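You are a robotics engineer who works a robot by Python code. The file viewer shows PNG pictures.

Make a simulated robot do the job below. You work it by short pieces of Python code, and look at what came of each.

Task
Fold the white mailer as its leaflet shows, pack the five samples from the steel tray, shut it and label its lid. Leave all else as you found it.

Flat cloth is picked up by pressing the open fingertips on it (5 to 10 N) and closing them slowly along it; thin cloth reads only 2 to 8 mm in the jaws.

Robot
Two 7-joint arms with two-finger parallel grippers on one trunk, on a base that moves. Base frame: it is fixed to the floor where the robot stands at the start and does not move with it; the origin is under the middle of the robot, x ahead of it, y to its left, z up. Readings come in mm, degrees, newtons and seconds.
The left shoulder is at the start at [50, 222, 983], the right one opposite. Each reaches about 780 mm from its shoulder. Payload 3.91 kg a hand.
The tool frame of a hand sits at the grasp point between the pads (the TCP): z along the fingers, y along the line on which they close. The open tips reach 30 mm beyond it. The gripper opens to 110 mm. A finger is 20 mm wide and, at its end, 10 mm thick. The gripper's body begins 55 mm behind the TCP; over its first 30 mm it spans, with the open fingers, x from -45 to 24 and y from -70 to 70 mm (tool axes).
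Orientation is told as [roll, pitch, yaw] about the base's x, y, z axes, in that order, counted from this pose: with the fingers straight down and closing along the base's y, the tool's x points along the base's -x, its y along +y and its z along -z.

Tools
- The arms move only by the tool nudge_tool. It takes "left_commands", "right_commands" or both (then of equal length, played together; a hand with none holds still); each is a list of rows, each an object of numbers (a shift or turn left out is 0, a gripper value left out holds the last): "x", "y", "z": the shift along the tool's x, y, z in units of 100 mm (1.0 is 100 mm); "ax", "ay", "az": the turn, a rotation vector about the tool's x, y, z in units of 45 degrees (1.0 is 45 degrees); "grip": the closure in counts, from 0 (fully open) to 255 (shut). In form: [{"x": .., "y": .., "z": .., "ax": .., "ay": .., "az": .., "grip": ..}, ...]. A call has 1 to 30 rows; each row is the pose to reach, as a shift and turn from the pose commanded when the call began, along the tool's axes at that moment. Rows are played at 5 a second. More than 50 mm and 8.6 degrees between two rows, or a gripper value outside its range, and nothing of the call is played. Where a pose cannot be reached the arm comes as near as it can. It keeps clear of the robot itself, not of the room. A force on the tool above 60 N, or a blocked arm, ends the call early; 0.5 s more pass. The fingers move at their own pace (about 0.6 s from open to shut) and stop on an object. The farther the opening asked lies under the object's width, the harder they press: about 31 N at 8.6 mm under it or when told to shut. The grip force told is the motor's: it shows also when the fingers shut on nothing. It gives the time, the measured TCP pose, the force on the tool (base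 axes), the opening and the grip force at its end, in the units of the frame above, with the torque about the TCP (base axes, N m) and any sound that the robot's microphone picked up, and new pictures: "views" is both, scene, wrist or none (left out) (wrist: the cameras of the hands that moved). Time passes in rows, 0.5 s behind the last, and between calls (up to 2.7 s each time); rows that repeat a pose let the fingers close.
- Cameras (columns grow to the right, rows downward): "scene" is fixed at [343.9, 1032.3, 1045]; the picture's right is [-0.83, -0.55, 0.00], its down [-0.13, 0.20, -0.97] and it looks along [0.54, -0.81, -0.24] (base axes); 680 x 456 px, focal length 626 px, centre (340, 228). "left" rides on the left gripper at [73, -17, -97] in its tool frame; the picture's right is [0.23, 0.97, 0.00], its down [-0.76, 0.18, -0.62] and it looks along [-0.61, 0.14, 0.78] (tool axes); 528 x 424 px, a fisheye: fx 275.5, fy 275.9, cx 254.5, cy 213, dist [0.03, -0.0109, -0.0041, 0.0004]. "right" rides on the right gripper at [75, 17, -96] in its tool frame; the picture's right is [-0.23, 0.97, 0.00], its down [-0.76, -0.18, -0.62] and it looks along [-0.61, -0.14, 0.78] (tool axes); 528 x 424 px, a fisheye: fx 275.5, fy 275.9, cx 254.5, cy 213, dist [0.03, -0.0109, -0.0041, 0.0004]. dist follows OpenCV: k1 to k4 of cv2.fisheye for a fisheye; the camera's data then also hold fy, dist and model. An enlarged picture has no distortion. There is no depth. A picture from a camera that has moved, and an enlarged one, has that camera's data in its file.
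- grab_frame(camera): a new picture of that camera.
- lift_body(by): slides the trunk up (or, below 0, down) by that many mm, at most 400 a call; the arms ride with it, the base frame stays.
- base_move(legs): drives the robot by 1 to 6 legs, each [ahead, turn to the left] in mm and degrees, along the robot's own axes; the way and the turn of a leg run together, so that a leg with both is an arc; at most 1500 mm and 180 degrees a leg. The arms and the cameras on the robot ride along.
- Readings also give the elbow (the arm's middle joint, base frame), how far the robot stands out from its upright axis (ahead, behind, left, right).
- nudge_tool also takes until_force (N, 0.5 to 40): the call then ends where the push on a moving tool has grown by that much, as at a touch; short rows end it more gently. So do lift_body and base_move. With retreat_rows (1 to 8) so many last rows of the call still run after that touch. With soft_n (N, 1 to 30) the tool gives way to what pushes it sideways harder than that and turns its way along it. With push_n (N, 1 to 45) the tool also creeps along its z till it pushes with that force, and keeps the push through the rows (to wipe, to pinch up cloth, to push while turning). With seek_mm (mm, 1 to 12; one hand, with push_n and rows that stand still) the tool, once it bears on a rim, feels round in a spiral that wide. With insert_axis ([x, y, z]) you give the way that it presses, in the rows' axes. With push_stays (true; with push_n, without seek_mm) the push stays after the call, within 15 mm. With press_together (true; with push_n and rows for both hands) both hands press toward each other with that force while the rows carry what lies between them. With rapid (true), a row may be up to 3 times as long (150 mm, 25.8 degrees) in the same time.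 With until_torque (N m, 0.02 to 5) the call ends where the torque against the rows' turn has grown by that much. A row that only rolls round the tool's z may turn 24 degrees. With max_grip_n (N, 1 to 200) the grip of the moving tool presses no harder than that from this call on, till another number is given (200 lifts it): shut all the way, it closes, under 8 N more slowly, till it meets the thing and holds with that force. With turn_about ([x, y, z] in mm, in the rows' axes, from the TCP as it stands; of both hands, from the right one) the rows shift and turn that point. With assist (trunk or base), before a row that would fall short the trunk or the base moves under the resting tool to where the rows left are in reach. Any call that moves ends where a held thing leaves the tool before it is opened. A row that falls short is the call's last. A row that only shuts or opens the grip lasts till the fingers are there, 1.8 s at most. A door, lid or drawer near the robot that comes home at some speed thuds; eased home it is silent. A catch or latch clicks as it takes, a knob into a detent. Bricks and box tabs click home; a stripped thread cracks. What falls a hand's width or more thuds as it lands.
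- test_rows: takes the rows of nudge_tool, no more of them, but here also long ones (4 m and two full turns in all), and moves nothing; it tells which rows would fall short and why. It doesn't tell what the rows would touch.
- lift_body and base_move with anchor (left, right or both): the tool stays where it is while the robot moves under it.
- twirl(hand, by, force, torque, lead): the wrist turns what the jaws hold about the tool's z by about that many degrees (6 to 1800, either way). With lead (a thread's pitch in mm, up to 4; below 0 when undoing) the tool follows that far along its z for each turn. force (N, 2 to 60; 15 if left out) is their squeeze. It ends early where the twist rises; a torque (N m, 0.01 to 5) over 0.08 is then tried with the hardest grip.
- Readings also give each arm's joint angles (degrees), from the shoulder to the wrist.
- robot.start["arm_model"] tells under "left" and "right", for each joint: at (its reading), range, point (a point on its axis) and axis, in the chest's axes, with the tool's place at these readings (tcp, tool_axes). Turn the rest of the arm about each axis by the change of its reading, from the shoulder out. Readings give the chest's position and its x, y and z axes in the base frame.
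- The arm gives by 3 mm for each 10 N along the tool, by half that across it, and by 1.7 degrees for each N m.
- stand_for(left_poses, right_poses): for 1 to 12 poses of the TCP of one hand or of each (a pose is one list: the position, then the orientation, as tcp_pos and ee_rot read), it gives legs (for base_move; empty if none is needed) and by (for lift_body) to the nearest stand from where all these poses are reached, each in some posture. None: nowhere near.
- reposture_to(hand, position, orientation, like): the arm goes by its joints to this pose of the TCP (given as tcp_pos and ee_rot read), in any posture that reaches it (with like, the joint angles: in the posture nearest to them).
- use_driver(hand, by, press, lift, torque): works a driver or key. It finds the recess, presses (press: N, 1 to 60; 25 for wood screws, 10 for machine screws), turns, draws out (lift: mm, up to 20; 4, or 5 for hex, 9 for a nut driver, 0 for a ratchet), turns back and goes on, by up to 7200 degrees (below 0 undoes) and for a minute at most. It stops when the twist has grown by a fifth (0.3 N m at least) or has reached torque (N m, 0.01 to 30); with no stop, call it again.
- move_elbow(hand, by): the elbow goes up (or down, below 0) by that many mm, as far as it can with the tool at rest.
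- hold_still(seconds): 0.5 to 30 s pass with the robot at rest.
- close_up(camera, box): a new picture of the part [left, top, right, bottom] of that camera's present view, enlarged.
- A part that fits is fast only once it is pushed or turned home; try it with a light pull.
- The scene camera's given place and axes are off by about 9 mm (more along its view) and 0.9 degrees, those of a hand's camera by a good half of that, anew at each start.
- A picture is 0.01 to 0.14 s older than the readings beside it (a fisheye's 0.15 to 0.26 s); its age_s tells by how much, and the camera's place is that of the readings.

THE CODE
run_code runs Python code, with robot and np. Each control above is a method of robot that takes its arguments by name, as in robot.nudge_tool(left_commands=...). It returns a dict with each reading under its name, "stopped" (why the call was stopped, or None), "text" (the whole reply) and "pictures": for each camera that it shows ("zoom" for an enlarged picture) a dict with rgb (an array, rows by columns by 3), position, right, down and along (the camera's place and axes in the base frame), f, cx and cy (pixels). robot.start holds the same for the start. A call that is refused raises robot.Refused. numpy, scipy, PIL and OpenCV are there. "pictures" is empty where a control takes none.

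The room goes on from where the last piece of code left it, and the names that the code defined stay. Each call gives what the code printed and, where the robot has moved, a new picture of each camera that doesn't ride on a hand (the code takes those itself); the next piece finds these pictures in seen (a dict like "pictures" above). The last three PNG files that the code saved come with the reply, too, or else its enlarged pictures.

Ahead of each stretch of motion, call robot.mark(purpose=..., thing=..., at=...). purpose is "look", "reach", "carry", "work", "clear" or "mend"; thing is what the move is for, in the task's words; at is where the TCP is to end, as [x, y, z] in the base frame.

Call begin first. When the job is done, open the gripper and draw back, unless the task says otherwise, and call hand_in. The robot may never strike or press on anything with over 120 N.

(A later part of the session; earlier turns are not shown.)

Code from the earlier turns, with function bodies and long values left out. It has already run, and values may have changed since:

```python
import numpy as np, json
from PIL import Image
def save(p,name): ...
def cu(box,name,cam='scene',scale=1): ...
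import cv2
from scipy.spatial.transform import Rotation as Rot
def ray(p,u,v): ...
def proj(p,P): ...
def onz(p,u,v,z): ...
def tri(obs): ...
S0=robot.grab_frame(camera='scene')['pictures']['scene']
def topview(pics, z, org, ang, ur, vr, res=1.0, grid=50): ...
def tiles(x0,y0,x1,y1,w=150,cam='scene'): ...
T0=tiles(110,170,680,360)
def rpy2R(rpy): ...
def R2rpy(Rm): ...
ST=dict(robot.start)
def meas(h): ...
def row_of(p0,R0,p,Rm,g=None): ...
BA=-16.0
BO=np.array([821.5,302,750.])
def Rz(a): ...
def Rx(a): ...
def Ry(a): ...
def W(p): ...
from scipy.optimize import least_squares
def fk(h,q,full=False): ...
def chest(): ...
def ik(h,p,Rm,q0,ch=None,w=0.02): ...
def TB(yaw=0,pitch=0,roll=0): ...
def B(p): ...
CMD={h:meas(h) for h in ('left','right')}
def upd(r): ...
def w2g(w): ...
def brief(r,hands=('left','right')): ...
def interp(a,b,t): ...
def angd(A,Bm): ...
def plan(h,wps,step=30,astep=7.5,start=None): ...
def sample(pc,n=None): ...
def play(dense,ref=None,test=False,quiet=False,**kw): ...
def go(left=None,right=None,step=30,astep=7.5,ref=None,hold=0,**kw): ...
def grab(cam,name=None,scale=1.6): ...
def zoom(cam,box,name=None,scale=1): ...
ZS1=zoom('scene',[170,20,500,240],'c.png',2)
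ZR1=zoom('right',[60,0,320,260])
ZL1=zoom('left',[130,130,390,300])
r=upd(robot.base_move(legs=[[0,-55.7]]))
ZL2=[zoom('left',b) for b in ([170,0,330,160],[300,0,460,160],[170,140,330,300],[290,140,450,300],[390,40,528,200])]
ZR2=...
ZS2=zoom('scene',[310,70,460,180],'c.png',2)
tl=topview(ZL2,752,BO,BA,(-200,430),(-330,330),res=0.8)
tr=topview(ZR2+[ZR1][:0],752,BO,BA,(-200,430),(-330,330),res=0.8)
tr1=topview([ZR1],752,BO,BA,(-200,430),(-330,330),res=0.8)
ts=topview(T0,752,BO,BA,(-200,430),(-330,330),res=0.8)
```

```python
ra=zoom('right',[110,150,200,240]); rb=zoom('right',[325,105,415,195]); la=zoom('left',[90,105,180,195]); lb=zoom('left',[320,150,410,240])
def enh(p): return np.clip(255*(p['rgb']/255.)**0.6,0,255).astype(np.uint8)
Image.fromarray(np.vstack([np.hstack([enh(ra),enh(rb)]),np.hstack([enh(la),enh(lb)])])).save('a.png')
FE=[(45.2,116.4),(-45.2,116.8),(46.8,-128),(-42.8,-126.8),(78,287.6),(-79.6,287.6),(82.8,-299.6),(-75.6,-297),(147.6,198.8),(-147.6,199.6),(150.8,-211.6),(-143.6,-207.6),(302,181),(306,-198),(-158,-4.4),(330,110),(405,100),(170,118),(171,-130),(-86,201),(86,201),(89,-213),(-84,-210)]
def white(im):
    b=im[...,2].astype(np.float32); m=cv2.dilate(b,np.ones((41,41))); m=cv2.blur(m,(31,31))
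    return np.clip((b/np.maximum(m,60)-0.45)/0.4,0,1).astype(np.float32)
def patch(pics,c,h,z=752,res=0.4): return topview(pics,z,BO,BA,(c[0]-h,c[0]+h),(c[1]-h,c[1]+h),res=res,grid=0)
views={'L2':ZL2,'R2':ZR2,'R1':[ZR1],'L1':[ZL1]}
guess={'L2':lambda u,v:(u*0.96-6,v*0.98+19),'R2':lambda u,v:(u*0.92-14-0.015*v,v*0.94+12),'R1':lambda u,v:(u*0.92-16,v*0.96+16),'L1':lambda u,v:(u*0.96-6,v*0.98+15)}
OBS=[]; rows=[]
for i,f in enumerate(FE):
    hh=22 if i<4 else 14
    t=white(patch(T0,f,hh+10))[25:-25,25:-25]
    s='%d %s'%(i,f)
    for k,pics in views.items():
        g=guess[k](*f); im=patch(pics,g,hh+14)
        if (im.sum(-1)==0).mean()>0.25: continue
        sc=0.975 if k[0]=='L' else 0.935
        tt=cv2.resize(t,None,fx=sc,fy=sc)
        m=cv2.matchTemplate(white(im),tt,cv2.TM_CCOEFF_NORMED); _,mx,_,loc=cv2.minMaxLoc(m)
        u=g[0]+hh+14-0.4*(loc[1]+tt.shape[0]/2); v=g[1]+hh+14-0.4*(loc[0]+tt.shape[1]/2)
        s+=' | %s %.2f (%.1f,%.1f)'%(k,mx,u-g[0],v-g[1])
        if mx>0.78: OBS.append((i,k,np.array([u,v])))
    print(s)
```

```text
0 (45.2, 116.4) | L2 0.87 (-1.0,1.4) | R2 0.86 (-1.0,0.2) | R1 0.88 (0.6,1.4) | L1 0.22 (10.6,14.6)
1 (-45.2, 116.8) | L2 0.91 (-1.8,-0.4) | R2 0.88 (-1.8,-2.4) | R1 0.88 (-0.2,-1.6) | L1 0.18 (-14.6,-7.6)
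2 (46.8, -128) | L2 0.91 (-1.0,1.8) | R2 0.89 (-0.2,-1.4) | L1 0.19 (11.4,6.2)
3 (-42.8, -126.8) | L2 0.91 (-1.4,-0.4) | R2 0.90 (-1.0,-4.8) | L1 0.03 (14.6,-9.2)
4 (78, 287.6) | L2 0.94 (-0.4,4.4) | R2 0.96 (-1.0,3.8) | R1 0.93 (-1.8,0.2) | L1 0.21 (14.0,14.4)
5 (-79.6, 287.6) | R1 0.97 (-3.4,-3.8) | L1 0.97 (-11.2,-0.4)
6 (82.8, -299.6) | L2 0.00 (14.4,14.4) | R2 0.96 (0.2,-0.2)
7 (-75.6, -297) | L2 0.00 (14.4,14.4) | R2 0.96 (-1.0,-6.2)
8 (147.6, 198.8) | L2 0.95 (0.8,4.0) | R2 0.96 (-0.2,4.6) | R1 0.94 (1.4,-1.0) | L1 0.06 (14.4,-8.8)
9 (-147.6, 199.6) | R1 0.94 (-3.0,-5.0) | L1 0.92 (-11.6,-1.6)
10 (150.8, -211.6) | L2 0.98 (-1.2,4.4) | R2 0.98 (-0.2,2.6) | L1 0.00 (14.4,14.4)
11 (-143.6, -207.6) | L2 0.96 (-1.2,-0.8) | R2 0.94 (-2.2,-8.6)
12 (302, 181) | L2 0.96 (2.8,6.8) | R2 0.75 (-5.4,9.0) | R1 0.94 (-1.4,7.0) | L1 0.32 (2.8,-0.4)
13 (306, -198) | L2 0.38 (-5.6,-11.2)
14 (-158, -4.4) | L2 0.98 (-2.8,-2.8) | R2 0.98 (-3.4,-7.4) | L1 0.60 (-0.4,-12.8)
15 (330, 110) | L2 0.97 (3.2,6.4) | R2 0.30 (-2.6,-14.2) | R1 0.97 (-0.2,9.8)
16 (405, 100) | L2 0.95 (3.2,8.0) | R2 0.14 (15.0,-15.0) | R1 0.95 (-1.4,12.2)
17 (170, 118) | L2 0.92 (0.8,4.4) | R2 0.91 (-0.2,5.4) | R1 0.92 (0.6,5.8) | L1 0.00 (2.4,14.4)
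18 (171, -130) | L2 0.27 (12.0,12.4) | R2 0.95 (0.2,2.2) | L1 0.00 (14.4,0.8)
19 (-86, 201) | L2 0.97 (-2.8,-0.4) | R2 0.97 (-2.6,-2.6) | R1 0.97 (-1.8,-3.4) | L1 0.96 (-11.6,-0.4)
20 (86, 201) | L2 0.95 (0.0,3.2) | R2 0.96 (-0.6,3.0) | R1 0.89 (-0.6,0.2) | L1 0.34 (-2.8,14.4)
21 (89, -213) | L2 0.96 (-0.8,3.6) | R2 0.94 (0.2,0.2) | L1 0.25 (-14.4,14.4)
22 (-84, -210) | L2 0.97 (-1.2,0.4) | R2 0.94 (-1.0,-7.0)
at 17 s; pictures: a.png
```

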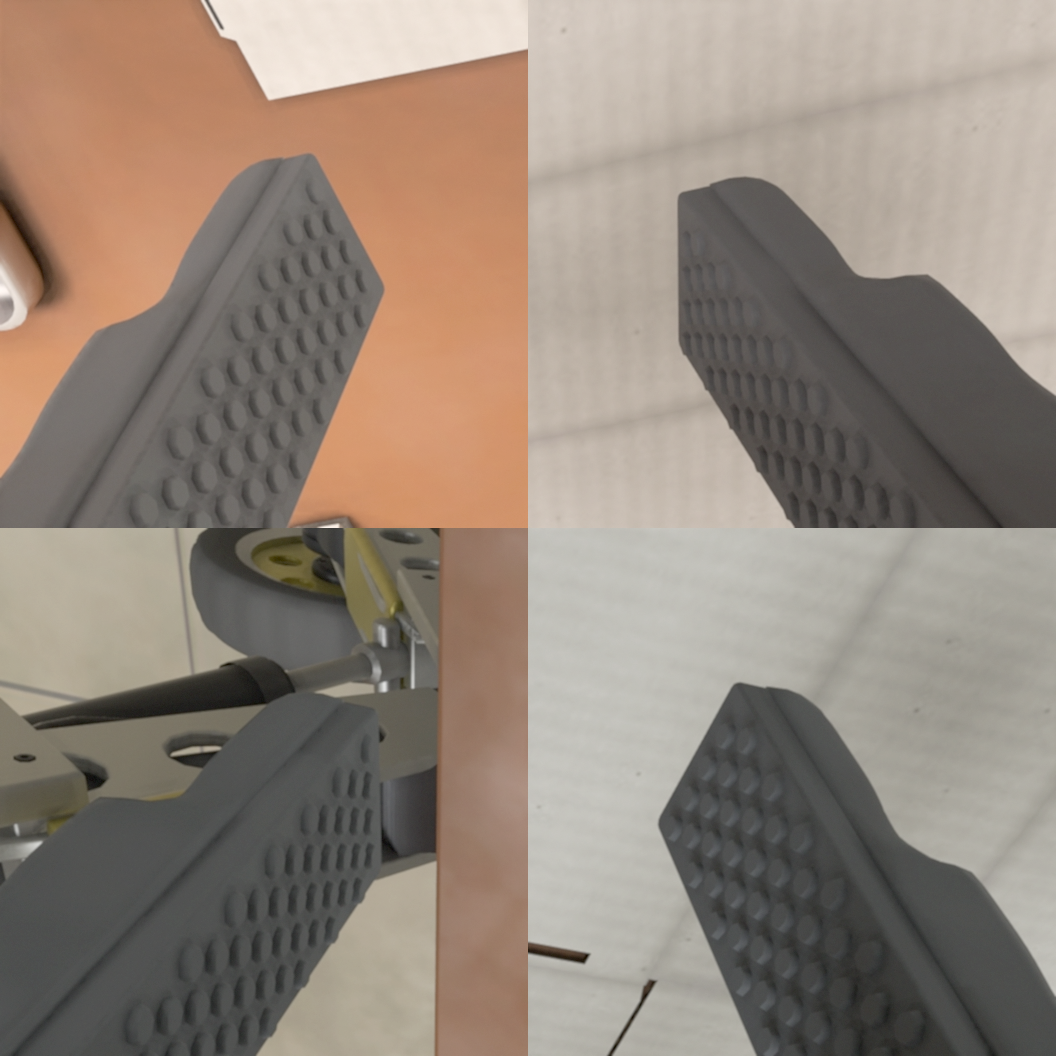

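```python
def camR(p): return np.stack([p['right'],p['down'],p['along']],1).astype(float)
def ortho(M):
    u,s,vt=np.linalg.svd(M); return u@vt
def dirc(p,Pw):  # unit direction in nominal camera axes
    d=ortho(camR(p)).T@(np.array(Pw)-p['position']); return d/np.linalg.norm(d)
def dpix(p,u,v):
    d=np.array([(u-p['cx'])/p['f'],(v-p['cy'])/p['f'],1]); return d/np.linalg.norm(d)
def Wz(u,v,z): 
    q=W([u,v,0]); q[2]=z; return q
base_obs=[(i,'scene',S0,dirc(S0,Wz(*f,752)),0.0007) for i,f in enumerate(FE)]
for i,k,uv in OBS:
    p=views[k][0]; base_obs.append((i,p['cam'],p,dirc(p,Wz(*uv,752)),0.002))
fin_obs=[]  # cam, pic, dir, hand pose, sx, sy, sigma
for p,h,lst in ((ra,'right',[((313,153),1,-1),((385,289),-1,-1)]),(rb,'right',[((150,193),1,1),((151,349),-1,1)]),(la,'left',[((377,181),1,-1),((381,344),-1,-1)]),(lb,'left',[((210,154),1,1),((130,297),-1,1)])):
    for uv,sx,sy in lst: fin_obs.append((h,p,dpix(p,*uv),p['poses'][h],sx,sy,0.002))
for p,lst in ((ZS2,[('left',(250,752),1,1),('left',(346,742),-1,1),('left',(780,846),1,-1),('right',(653,659),1,1),('right',(999,604),-1,-1),('right',(1085,611),1,-1)]),(ZS1,[('left',(549,849),1,1),('left',(1128,812),-1,-1),('left',(1160,837),1,-1),('right',(311,635),1,-1)])):
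    for h,uv,sx,sy in lst: fin_obs.append(('scene',p,dpix(p,uv[0]/2,uv[1]/2),p['poses'][h],sx,sy,0.0012))
cams=['scene','left','right']; nF=len(FE)
SYM=[(0,2),(1,3),(4,6),(5,7),(8,10),(9,11),(12,13),(17,18),(20,21),(19,22)]
def pred(x,cam,p,Pw):
    c=x[6*cams.index(cam):6*cams.index(cam)+6]; Rc=ortho(camR(p))
    d=Rot.from_rotvec(np.radians(c[3:])).as_matrix().T@(Rc.T@(Pw-p['position'])-c[:3]); return d/np.linalg.norm(d)
extra=[]
def res(x):
    z0=x[18]; fx,fy,fz=x[19:22]; F=x[22:22+2*nF].reshape(-1,2); ang,v0=x[-2:]; out=[]
    for i,cam,p,d,s in base_obs: out+=list((pred(x,cam,p,Wz(*F[i],z0))-d)/s)
    for cam,p,d,(tp,tR),sx,sy,s in fin_obs: out+=list((pred(x,cam,p,tp+tR@np.array([sx*fx,sy*fy,fz]))-d)/s)
    for k,(sp,sr) in enumerate(((8,0.8),(4,0.45),(4,0.45))): out+=list(x[6*k:6*k+3]/sp)+list(x[6*k+3:6*k+6]/sr)
    out+=[(fx-10)/0.5,(fy-55.4)/0.4,(fz-30)/0.4]
    G=F@Rz(ang)[:2,:2]
    for a,b in SYM[:4]: out+=[(G[a,0]-G[b,0])/0.7,(G[a,1]+G[b,1]-2*v0)/1.0]
    for a,b in ((0,1),(2,3),(4,5),(6,7)): out+=[(G[a,1]-G[b,1])/0.7]
    for f in extra: out+=list(f(x))
    return np.array(out)
x0=np.r_[np.zeros(18),752,10,55.4,30,np.array(FE,float).ravel(),0,0]
sol=least_squares(res,x0,loss='soft_l1'); X=sol.x
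np.set_printoptions(precision=2)
print(X[:18].reshape(3,6),X[18:22],X[-2:],np.sqrt(np.mean(sol.fun**2)))
cov=np.linalg.inv(sol.jac.T@sol.jac); print('sd',np.sqrt(np.diag(cov))[:26])
G=X[22:22+2*nF].reshape(-1,2)@Rz(X[-2])[:2,:2]; print(G-[G[:4,0].mean(),X[-1]],G[:4,0].mean())
np.set_printoptions(precision=1)
```

```text
[[ 1.1  -0.75  6.14 -0.32 -0.3  -0.32]
 [ 0.77  3.01  4.83 -0.55 -0.4  -0.29]
 [-0.1   9.11 -6.48 -0.13 -0.64  0.56]] [752.6    9.83  55.62  30.04] [0.7  6.31] 0.5224943873471044
sd [0.95 0.73 1.53 0.05 0.07 0.05 0.4  0.4  0.65 0.08 0.11 0.1  0.38 0.52 0.66 0.16 0.1  0.05 0.68 0.14 0.22 0.4  0.71 0.54 0.55 0.48]
[[  43.3   119.25]
 [ -43.36  119.07]
 [  43.17 -119.49]
 [ -43.11 -119.5 ]
 [  76.11  286.73]
 [ -75.9   286.61]
 [  76.17 -286.4 ]
 [ -76.04 -286.29]
 [ 142.18  199.73]
 [-142.26  200.07]
 [ 141.65 -199.55]
 [-141.06 -199.62]
 [ 289.08  183.3 ]
 [ 290.69 -184.99]
 [-153.52   -0.64]
 [ 315.52  114.38]
 [ 386.04  105.23]
 [ 162.61  122.17]
 [ 162.11 -120.69]
 [ -82.18  201.35]
 [  83.27  201.93]
 [  82.96 -201.8 ]
 [ -83.21 -201.63]] -7.052100102383633
at 17 s; pictures: none, as the robot has not moved
```

```python
CAL={c:X[6*i:6*i+6].copy() for i,c in enumerate(cams)}
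def fix(p,cam=None):
    cam=cam or p.get('cam','scene'); c=CAL[cam]; Rc=ortho(camR(p)); q=dict(p)
    q['position']=np.array(p['position'])+Rc@c[:3]; Rn=Rc@Rot.from_rotvec(np.radians(c[3:])).as_matrix()
    q['right'],q['down'],q['along']=Rn[:,0],Rn[:,1],Rn[:,2]; return q
BO_old,BA_old=BO.copy(),BA
BA=BA_old+X[-2]; BO=BO_old+Rz(BA)@np.array([G[:4,0].mean(),X[-1],0]); BO[2]=749.8
print(BO,BA)
ts=topview([fix(p) for p in T0],752.6,BO,BA,(-220,440),(-10,320),res=0.4,grid=50)
tl=topview([fix(p) for p in ZL2],752.6,BO,BA,(-220,440),(-10,320),res=0.4,grid=50)
Image.fromarray(np.hstack([ts,tl])).save('a.png')
full=topview([fix(p) for p in T0],752.6,BO,BA,(-220,440),(-320,320),res=0.25,grid=0)[...,2].astype(float)
def prof(u=None,v=None):
    if u: s=full[int((440-u[1])*4):int((440-u[0])*4)].mean(0); t=320-np.arange(len(s))/4
    else: s=full[:,int((320-v[1])*4):int((320-v[0])*4)].mean(1); t=440-np.arange(len(s))/4
    return t,s
from scipy.signal import find_peaks
from scipy.ndimage import gaussian_filter1d as gf
for nm,kw in (('U mid',dict(v=(30,90))),('U mid r',dict(v=(-90,-30))),('V base',dict(u=(-20,20))),('V fr ear',dict(u=(-135,-100))),('V bk ear',dict(u=(100,135))),('V lid',dict(u=(240,280))),('V tuck',dict(u=(335,365))),('U ear',dict(v=(140,165))),('U inner',dict(v=(220,240)))):
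    t,s=prof(**kw); g=gf(s,5); pk,pr_=find_peaks(-g,prominence=7); e=np.where(np.diff((s>130).astype(int))!=0)[0]
    print(nm,'creases',[float(t[i]) for i in pk if g[i]>120],'edges',t[e])
```

```text
[816.4 309.9 749.8] -15.296663446614374
U mid creases [321.0, 160.0, 82.0, -81.75] edges [ 394.2 -159.5]
U mid r creases [320.75, 160.5, 82.0, -81.75] edges [ 394.5 -159.5]
V base creases [210.75, 204.0, 126.0, -73.25, -125.25, -203.0, -209.75] edges [ 287.2 -286.5]
V fr ear creases [122.25, 21.25, -122.0] edges [ 200.2 -199.5]
V bk ear creases [123.25, -122.25] edges [ 200.2 -200. ]
V lid creases [114.25, -115.5] edges [ 183.8 -184. ]
V tuck creases [39.0] edges [ 110.2 -110.2]
U ear creases [] edges [ 300.8  189.   156.8   85.8   83.8  -83.   -84.8 -155.5]
U inner creases [] edges [ 78.5 -78.2]
at 17 s; pictures: a.png
```

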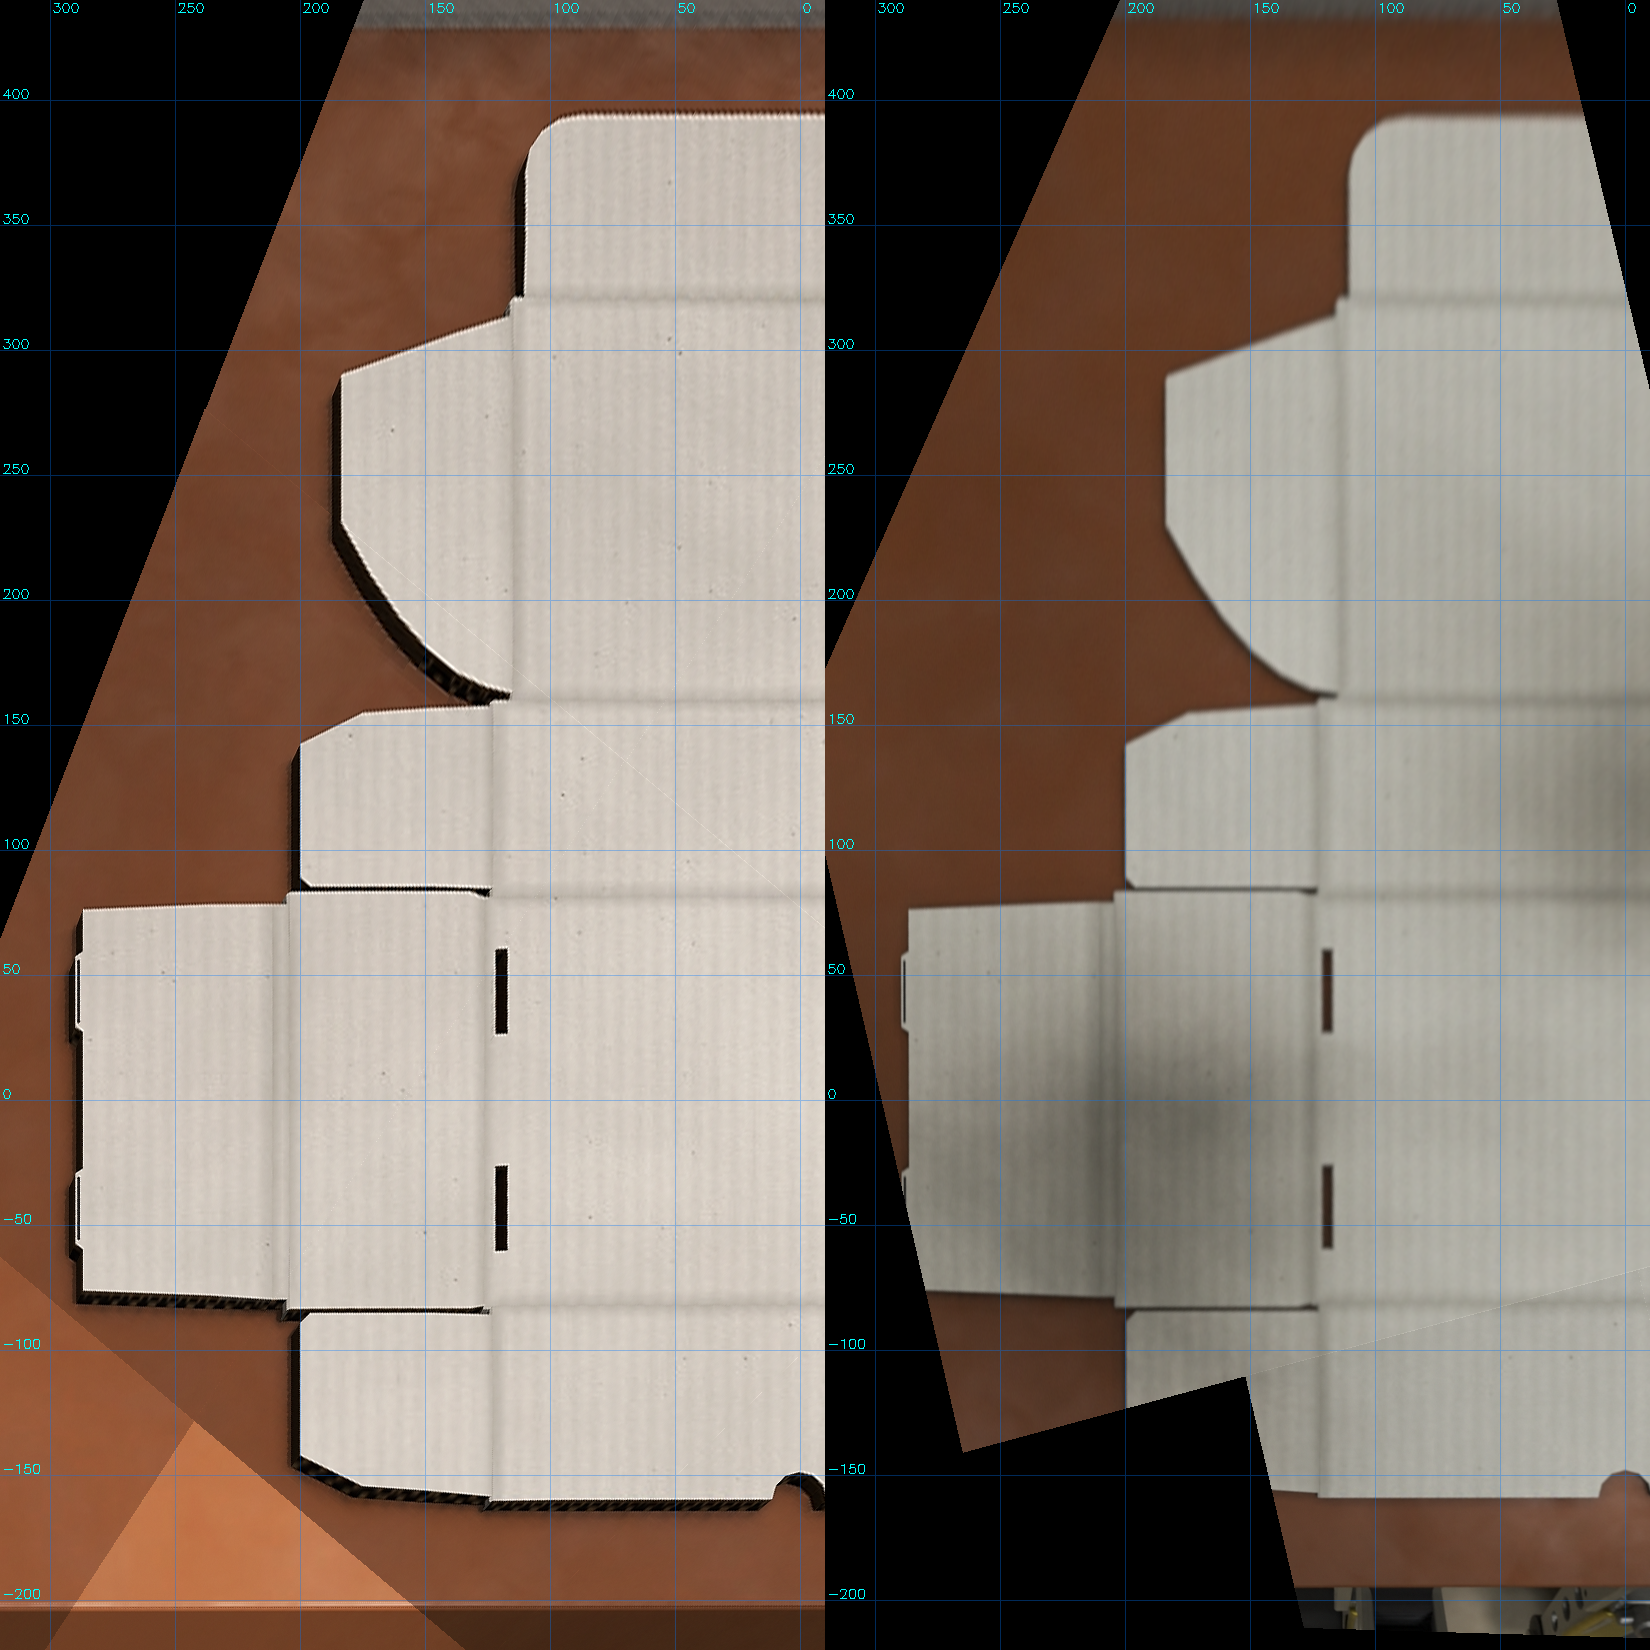

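```python
def at(ptB,Rm,off):
    """TCP world position so that tool point off sits at box-frame point ptB"""
    return W(ptB)-Rm@np.array(off,float)
def tipB(h,off):
    p,Rm=meas(h); return B(p+Rm@np.array(off,float))
def mark(purpose,thing,p): robot.mark(purpose=purpose,thing=thing,at=[round(float(x),1) for x in p])
RL=TB(-90,3); RR=TB(0)
pl=at([-164,55,4],RL,[0,-55,30]); pr=at([20,-120,7],RR,[0,0,30])
mark('reach','white mailer: base and front wall',pl)
wl=[(pl+[0,0,25],RL,110),(pl,RL,110,10)]; wr=[(pr+[0,0,25],RR,110),(pr,RR,110,10)]
go(left=wl,right=wr,test=True)
go(left=wl,right=wr)
print(tipB('left',[0,-55,30]),tipB('right',[0,55,30]),tipB('right',[0,-55,30]))
mark('work','hold the mailer base down',pr-[0,0,4])
r=upd(robot.nudge_tool(right_commands=[{}]*6,push_n=18,push_stays=True)); brief(r)
print(tipB('right',[0,55,30]),tipB('right',[0,-55,30]))
grab('left','a.png'); zoom('scene',[320,260,440,340],'b.png',1.5);
```

```text
test n=8: every row is in reach
t=19.2 stopped=None
 left B=[-111.6   55.5   37. ] rpy=[  2.9  -0.3 -90. ] F=[ 0.3 -0.8 -0.4] M=[ 0.02  0.01 -0.02] w=109.8 gf=0.0 q=[ 71.  40. -95. 136.  65. -89.   7.]
 right B=[  21.6 -119.3   36. ] rpy=[-0.   0.1 -0.1] F=[-0.3 -0.2 -0.4] M=[ 0.   -0.01 -0.01] w=110.0 gf=0.0 q=[  78.   27.  -94.  102. -102.   84. -104.]
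 # left joints allow a turn about the tool's z of: [190.0, -180.0]
 # right joints allow a turn about the tool's z of: [290.0, -70.0]
 # stops so far: 1
[-165.1   55.3    4.3] [ 21.6 -64.3   6. ] [  21.4 -174.3    6. ]
t=20.5 stopped=None
 left B=[-111.6   54.1   36.3] rpy=[  3.   -0.1 -90. ] F=[-0.2  0.1  0.8] M=[ 0.    0.   -0.03] w=109.8 gf=0.0 q=[ 71.  40. -95. 136.  65. -89.   7.]
 right B=[  20.2 -120.8   33.4] rpy=[ 0.   0.  -0.2] F=[-3.4 -3.9 17.2] M=[-0.04  0.11  0.01] w=109.9 gf=0.0 q=[  78.   27.  -94.  102. -103.   83. -104.]
 # right joints allow a turn about the tool's z of: [290.0, -70.0]
 # stops so far: 1
[ 20.4 -65.8   3.4] [  20.  -175.8    3.4]
at 21 s; pictures: scene, a.png, b.png
```

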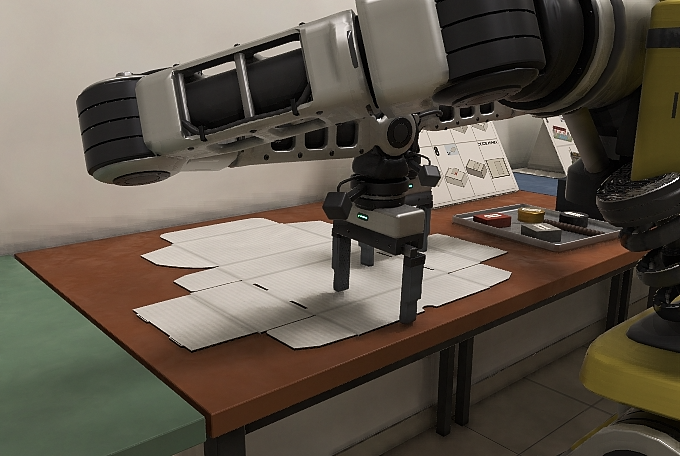

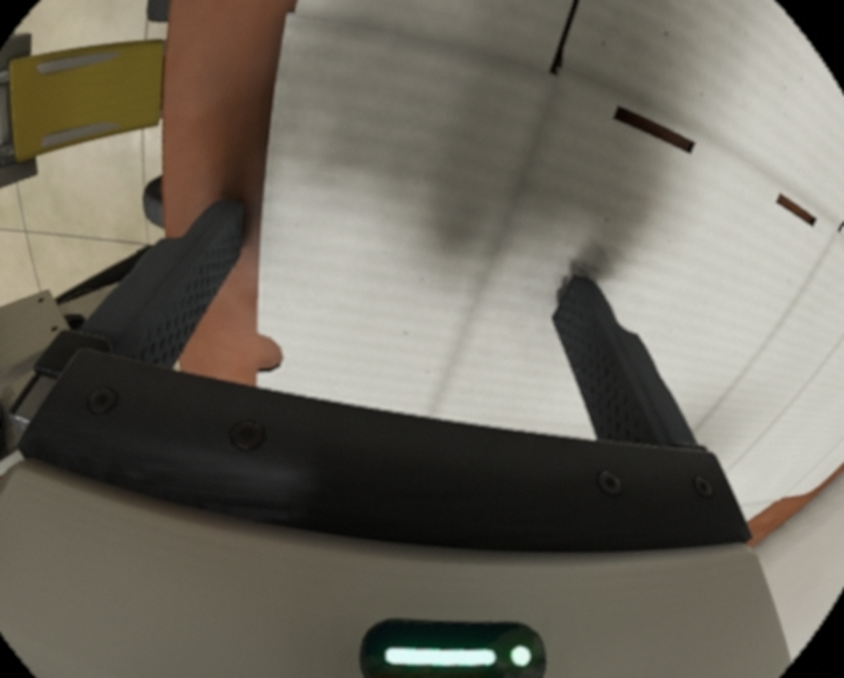

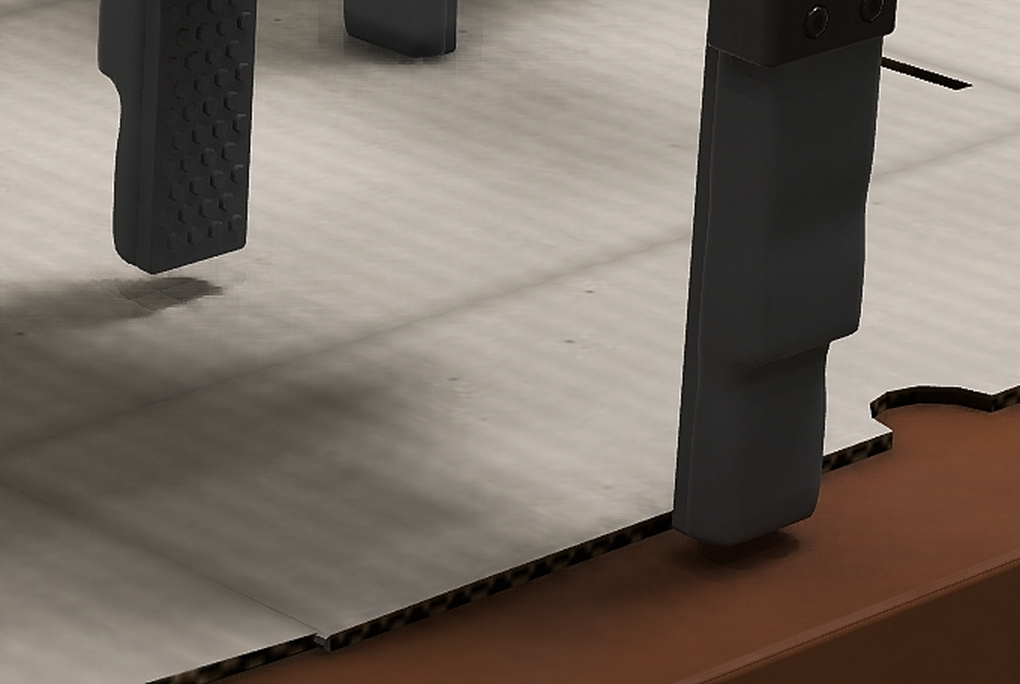

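```python
OFFm=[0,-55,30]; OFFp=[0,55,30]
print(tipB('left',OFFm))
mark('reach','front wall edge',at([-157,55,0.5],RL,OFFm))
r=go(left=[(at([-162.5,55,-1.0],RL,OFFm),RL,110)],step=1.0,until_force=2.0); print(tipB('left',OFFm))
r=upd(robot.hold_still(seconds=0.5)); brief(r); print(tipB('left',OFFm))
zoom('scene',[380,300,440,340],'b.png',1.5); zoom('left',[110,90,220,200],'a.png',1.5);
```

```text
[-165.    54.1    3.5]
t=22.5 stopped=stopped in row 6 (left hand): the force on the tool changed by as much as was asked; the commanded pose now lies on the row's line, as far along as the tool got
 left B=[-109.9   55.1   33.8] rpy=[  3.   -0.1 -90. ] F=[-0.7  0.4  0.3] M=[-0.01  0.01 -0.01] w=109.8 gf=0.1 q=[ 71.  40. -95. 135.  64. -89.   7.]
 # left joints allow a turn about the tool's z of: [190.0, -180.0]
 # stops so far: 1
 # stopped in row 6 (left hand): the force on the tool changed by as much as was asked; the commanded pose now lies on the row's line, as far along as the tool got
[-163.3   55.1    1. ]
t=23.0 stopped=None
 left B=[-110.1   55.3   33.8] rpy=[  3.   -0.1 -90. ] F=[ 0.4  0.1 -0.9] M=[0.02 0.01 0.  ] w=109.8 gf=0.0 q=[ 71.  40. -95. 135.  64. -89.   7.]
 right B=[  20.2 -120.8   33.4] rpy=[ 0.   0.  -0.2] F=[-2.6 -3.7 15.9] M=[-0.05  0.13  0.  ] w=109.9 gf=0.0 q=[  78.   27.  -94.  102. -103.   83. -104.]
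 # stops so far: 1
[-163.5   55.2    1. ]
at 23 s; pictures: scene, b.png, a.png
```

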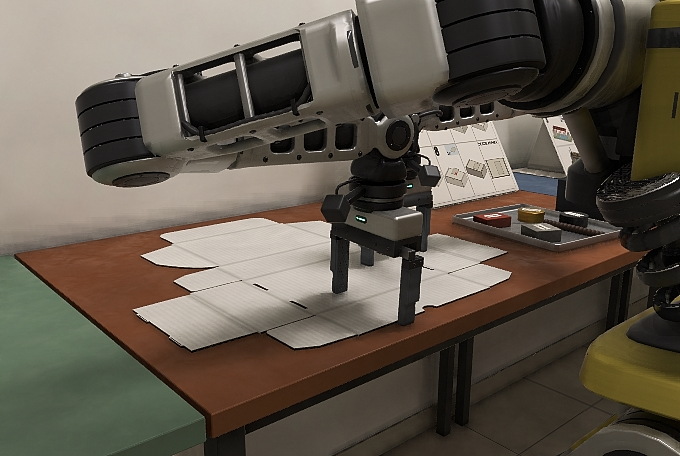

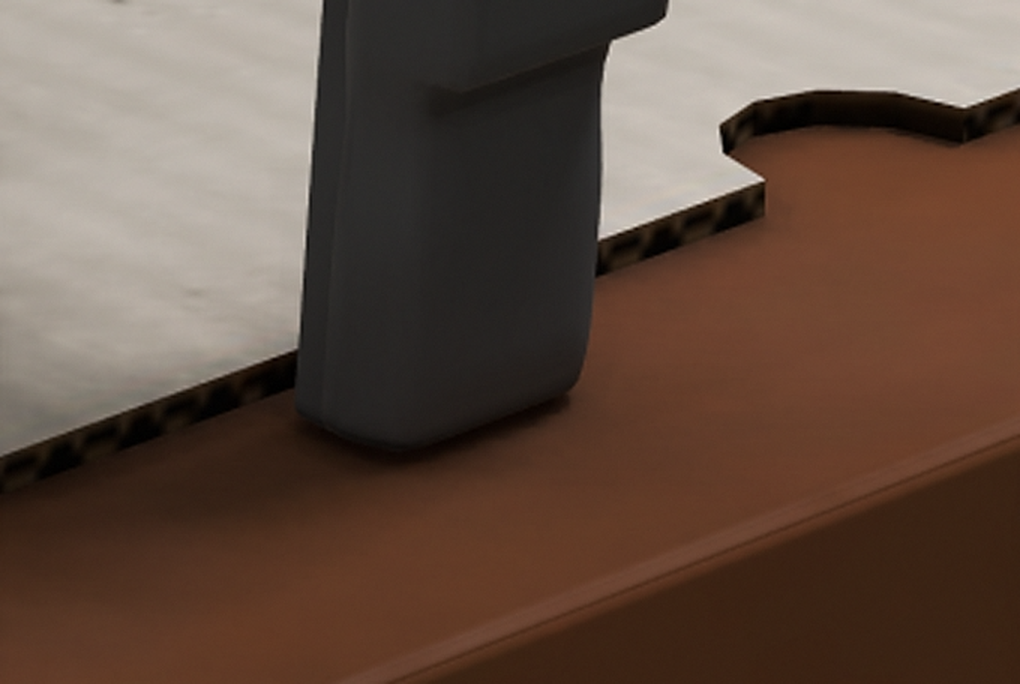

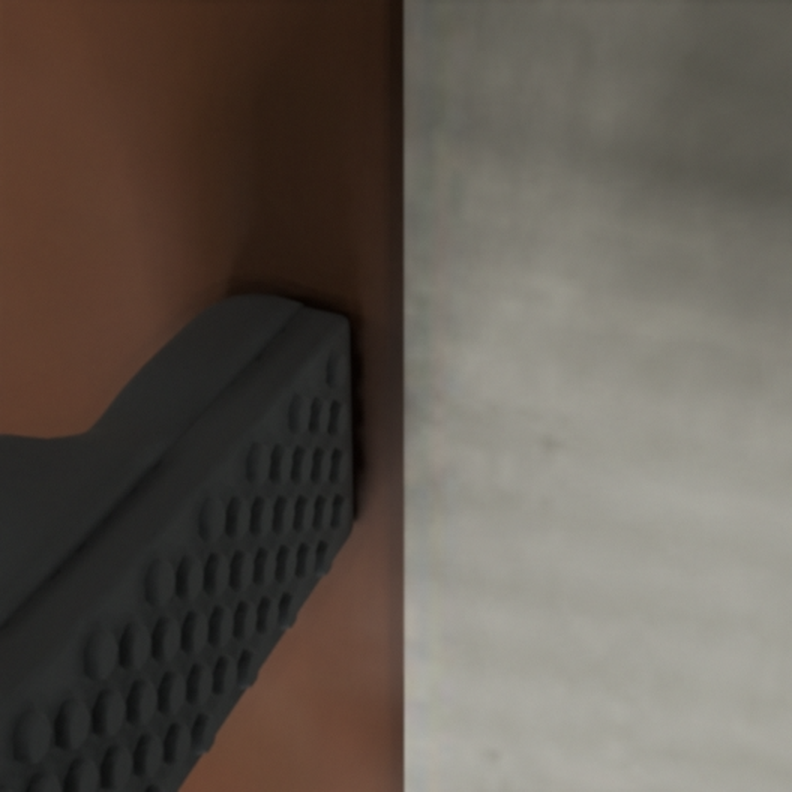

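```python
mark('work','fold the front wall up',at([-81.8+37,55,67],RL,OFFm))
r=go(left=[(at([-156.3,55,0.7],RL,OFFm),RL,110)],step=2.5,hold=1); print(tipB('left',OFFm))
F=Rz(BA).T@np.array(ST['left_contact_force'])
def arcF(th,r0=74.5): 
    t=np.radians(th); return [-81.8-r0*np.cos(t)-0.8*np.sin(t),55,1.5+r0*np.sin(t)-0.8*np.cos(t)]
if F[0]<-4:
    d=[(at(arcF(t),RL,OFFm),RL,0.) for t in (2,5,9,14,19,24,30)]
    r=play({'left':d},ref={'left':CMD['left']}); print(tipB('left',OFFm),arcF(30))
zoom('scene',[340,240,480,335],'b.png',1.5); zoom('left',[110,90,220,200],'a.png',1.5);
```

```text
t=24.0 stopped=None
 left B=[-105.3   55.6   32.9] rpy=[  2.5   0.  -90.2] F=[-4.4  2.   0.5] M=[ 0.04  0.18 -0.05] w=109.8 gf=0.2 q=[ 71.  40. -95. 134.  65. -88.   5.]
 # left joints allow a turn about the tool's z of: [190.0, -180.0]
 # stops so far: 1
[-158.9   55.8    0.5]
t=26.6 stopped=None
 left B=[-92.3  54.7  70.2] rpy=[  3.   -0.2 -90. ] F=[ 0.  -0.4 -0.5] M=[ 0.   -0.01 -0.02] w=109.8 gf=0.0 q=[ 75.  40. -90. 134.  72. -91.   4.]
 # left joints allow a turn about the tool's z of: [180.0, -170.0]
 # stops so far: 1
[-145.6   54.6   37.4] [np.float64(-146.7188925819407), 55, np.float64(38.05717967697244)]
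at 27 s; pictures: scene, b.png, a.png
```

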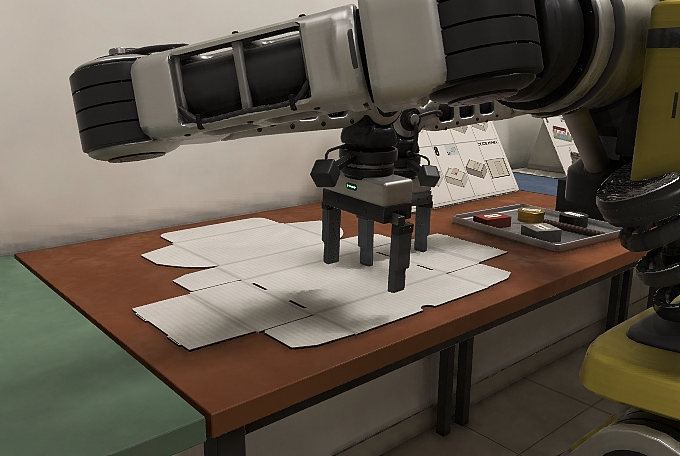

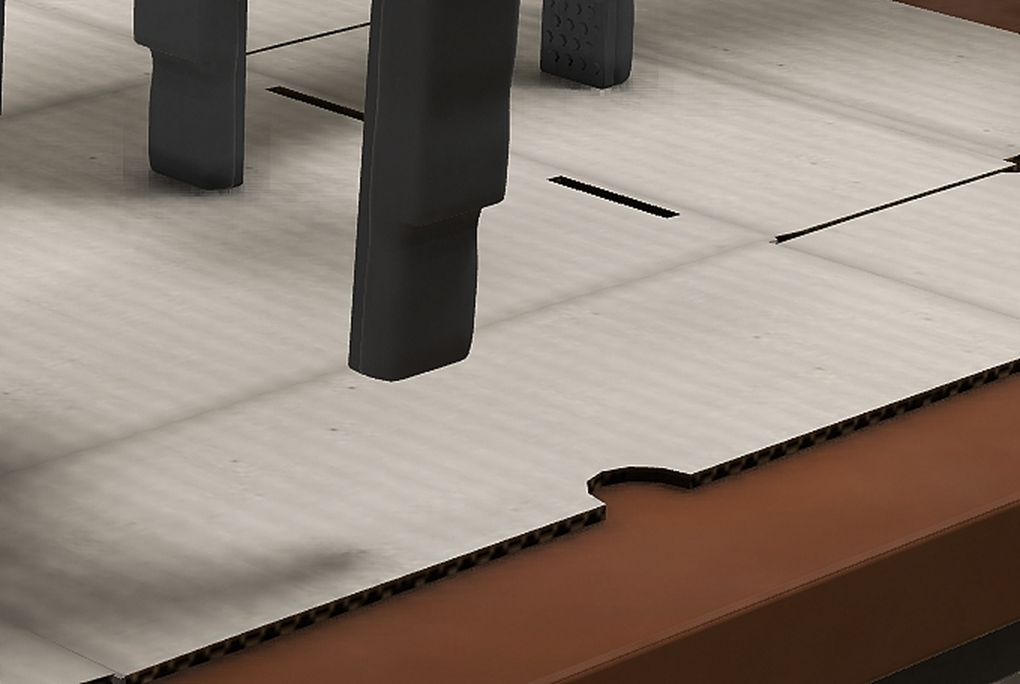

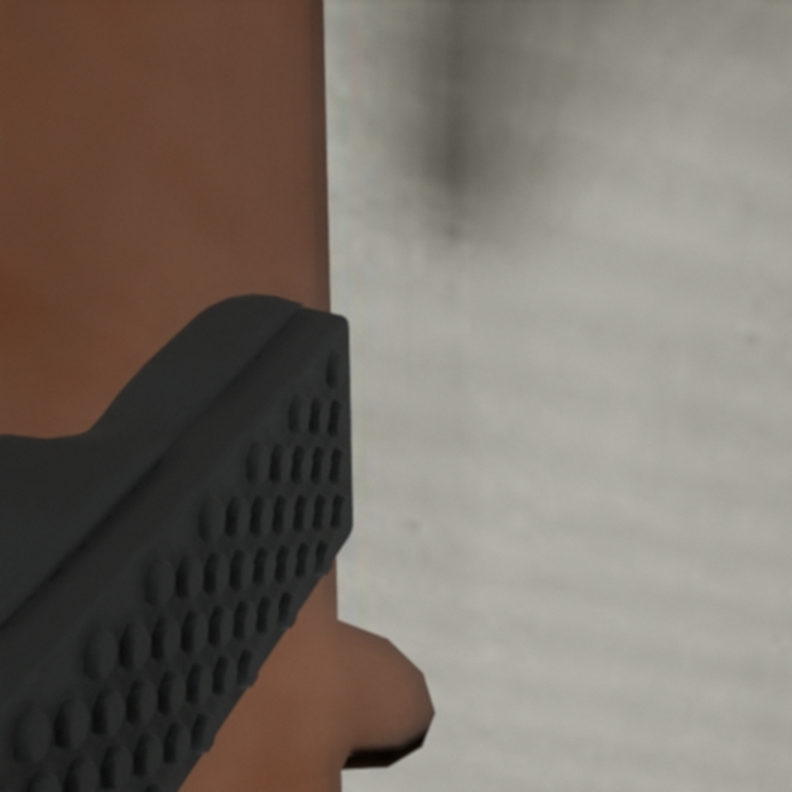

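```python
mark('mend','front wall edge',at([-155,35,7],RL,OFFm))
r=upd(robot.nudge_tool(right_commands=[{}]*3,push_n=26,push_stays=True))
r=go(left=[(at([-163,35,8],RL,OFFm),RL,110,14),(at([-163,35,0.3],RL,OFFm),RL,110,4)],hold=1); print(tipB('left',OFFm))
r=go(left=[(at([-153.5,35,0.2],RL,OFFm),RL,110)],step=3,ref={'left':CMD['left']}); print(tipB('left',OFFm))
za=zoom('scene',[380,285,450,332]); 
d=[(at(p,RL,OFFm),RL,0.) for p in ([-153.5,35,2.5],[-153.4,35,5],[-153.2,35,7.5])]
r=play({'left':d},ref={'left':CMD['left']}); print(tipB('left',OFFm))
zb=zoom('scene',[380,285,450,332]); Image.fromarray(np.hstack([za['rgb'],zb['rgb']])).save('b.png')
brief(r)
```

```text
t=28.7 stopped=None
 left B=[-110.1   35.7   33.9] rpy=[  2.8   0.2 -90. ] F=[1.  2.  3.2] M=[-0.    0.16 -0.04] w=110.1 gf=0.1 q=[ 70.  35. -94. 133.  65. -90.   9.]
 # left joints allow a turn about the tool's z of: [190.0, -180.0]
 # stops so far: 1
[-163.5   35.8    1.2]
t=29.9 stopped=None
 left B=[-103.2   35.7   32.3] rpy=[  2.2   0.1 -90.2] F=[-5.3  0.5 -0.9] M=[-0.02  0.21 -0.04] w=109.9 gf=0.1 q=[ 70.  35. -94. 131.  66. -90.   7.]
 # left joints allow a turn about the tool's z of: [190.0, -180.0]
 # stops so far: 1
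[-157.    35.9    0.2]
t=31.0 stopped=None
 left B=[-102.5   35.9   40.5] rpy=[  2.3   0.2 -90.2] F=[-5.8  0.4 -2.2] M=[ 0.    0.1  -0.08] w=109.9 gf=0.0 q=[ 71.  35. -93. 132.  67. -90.   7.]
 # left joints allow a turn about the tool's z of: [190.0, -180.0]
 # stops so far: 1
[-156.2   36.2    8.3]
t=31.0 stopped=None
 left B=[-102.5   35.9   40.5] rpy=[  2.3   0.2 -90.2] F=[-5.8  0.4 -2.2] M=[ 0.    0.1  -0.08] w=109.9 gf=0.0 q=[ 71.  35. -93. 132.  67. -90.   7.]
 right B=[  20.7 -119.8   33.3] rpy=[ 0.1 -0.4 -0.7] F=[-1.  -4.6 26.5] M=[-0.09  0.15 -0.24] w=109.9 gf=0.1 q=[  78.   27.  -94.  102. -103.   83. -103.]
 # left joints allow a turn about the tool's z of: [190.0, -180.0]
 # stops so far: 1
at 31 s; pictures: scene, b.png
```

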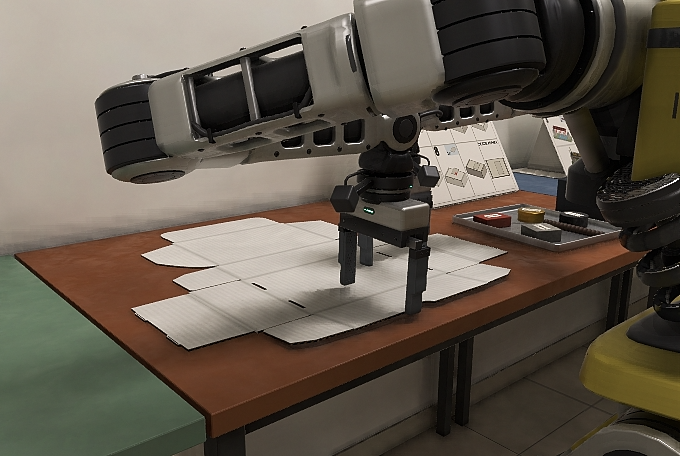

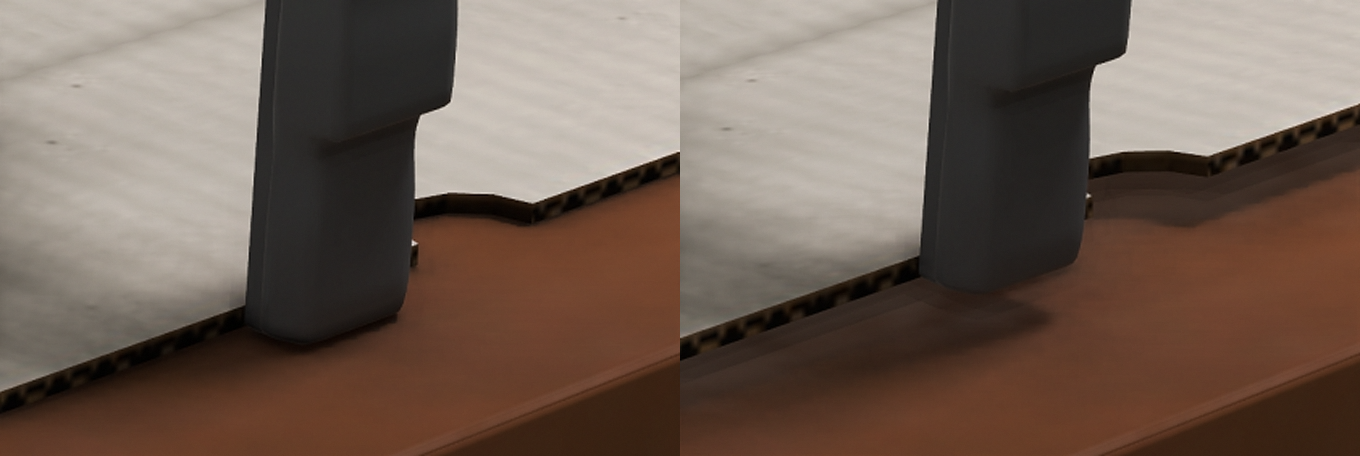

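```python
r=upd(robot.hold_still(seconds=1.5)); brief(r); print(tipB('left',OFFm))
zc=zoom('scene',[380,285,450,332]); Image.fromarray(np.hstack([zb['rgb'],zc['rgb']])).save('b.png')
zoom('left',[110,90,220,200],'a.png',1.5);
```

```text
t=32.5 stopped=None
 left B=[-102.4   35.9   40.9] rpy=[  2.3   0.3 -90.2] F=[-5.2  1.  -1.7] M=[ 0.02  0.1  -0.09] w=109.9 gf=0.5 q=[ 71.  35. -93. 132.  67. -91.   7.]
 right B=[  20.8 -119.8   33.3] rpy=[ 0.1 -0.4 -0.7] F=[-1.4 -4.3 26.7] M=[-0.12  0.16 -0.23] w=109.9 gf=0.0 q=[  78.   27.  -94.  102. -103.   83. -103.]
 # stops so far: 1
[-156.1   36.3    8.7]
at 32 s; pictures: scene, b.png, a.png
```

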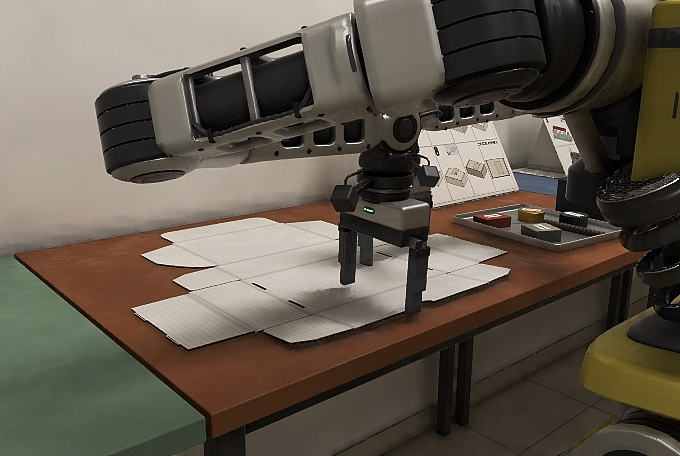

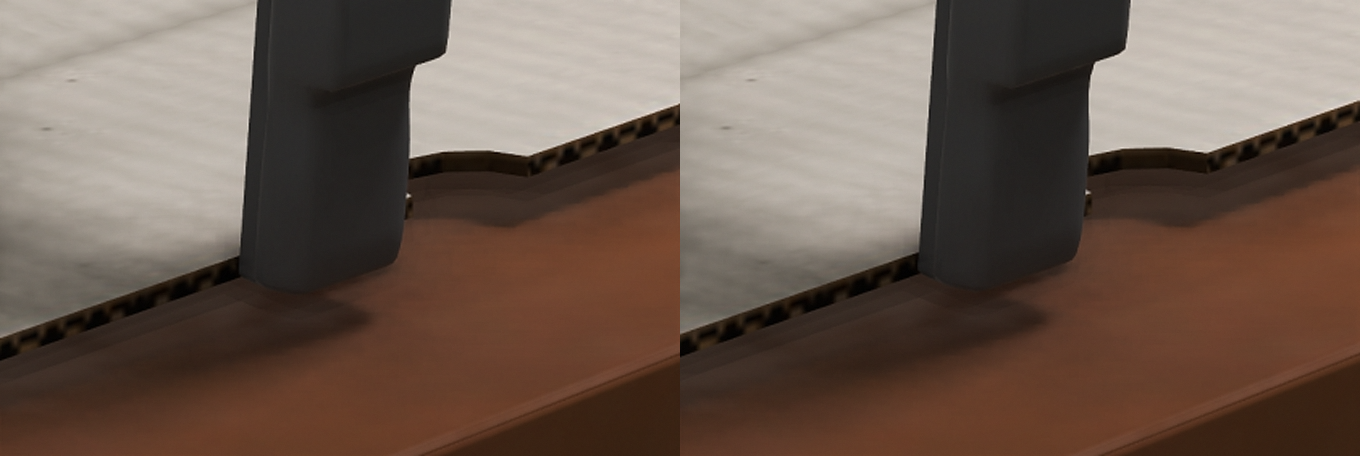

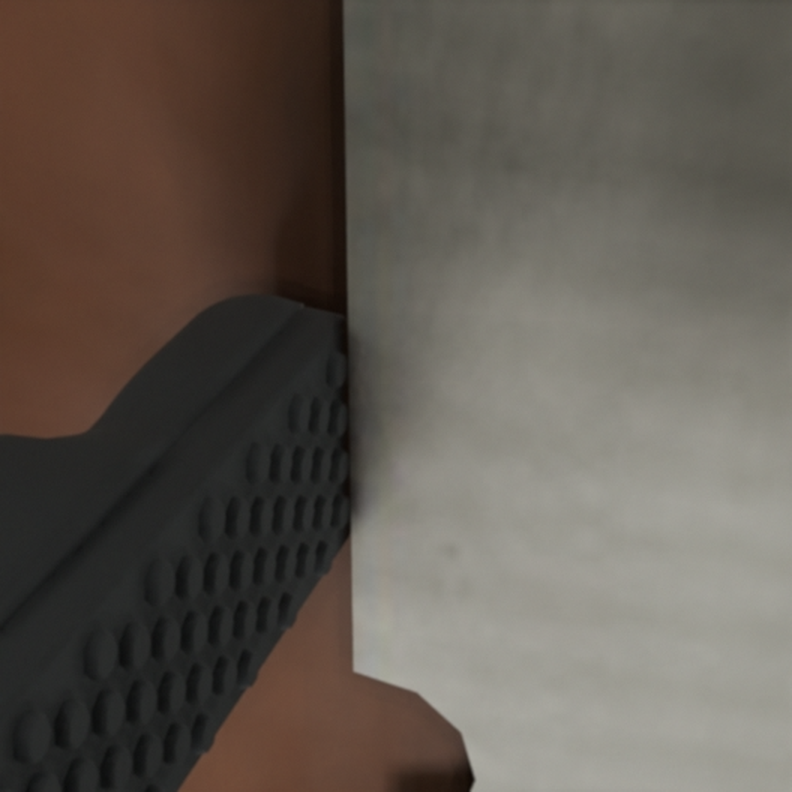

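```python
def arcF(th,r0,hu=-77.0): 
    t=np.radians(th); return [hu-r0*np.cos(t)-0.8*np.sin(t),35,1.5+r0*np.sin(t)-0.8*np.cos(t)]
def FB(h): return Rz(BA).T@np.array(ST[h+'_contact_force'])
mark('work','fold the front wall up',at(arcF(120,74),RL,OFFm))
d=[(at(arcF(t,r_),RL,OFFm),RL,0.) for t,r_ in ((7,74.5),(9.5,73),(13,72.5),(18,72.5))]
r=play({'left':d},ref={'left':CMD['left']},quiet=True)
r=upd(robot.hold_still(seconds=0.5)); brief(r); print(tipB('left',OFFm))
def PT(th,h='left'):
    F=FB(h)-[0,0,-0.4]; t=np.radians(th); return -F[0]*np.cos(t)+F[2]*np.sin(t), -F[0]*np.sin(t)-F[2]*np.cos(t)
print(PT(18))
zoom('scene',[340,240,480,335],'b.png',1.5);
```

```text
t=34.0 stopped=None
 left B=[-96.6  36.8  54.5] rpy=[  2.    0.6 -90.8] F=[-9.6  4.9 -1.6] M=[ 0.12  0.23 -0.23] w=109.9 gf=0.1 q=[ 73.  35. -91. 131.  71. -92.   6.]
 right B=[  22.9 -119.3   33.3] rpy=[ 0.1 -0.6 -1.2] F=[ 1.5 -3.7 24.6] M=[-0.14  0.07 -0.46] w=110.0 gf=0.1 q=[  78.   27.  -94.  102. -103.   83. -103.]
 # stops so far: 1
[-150.5   37.9   22.6]
(np.float64(8.799690219835057), np.float64(4.120947342258405))
at 34 s; pictures: scene, b.png
```

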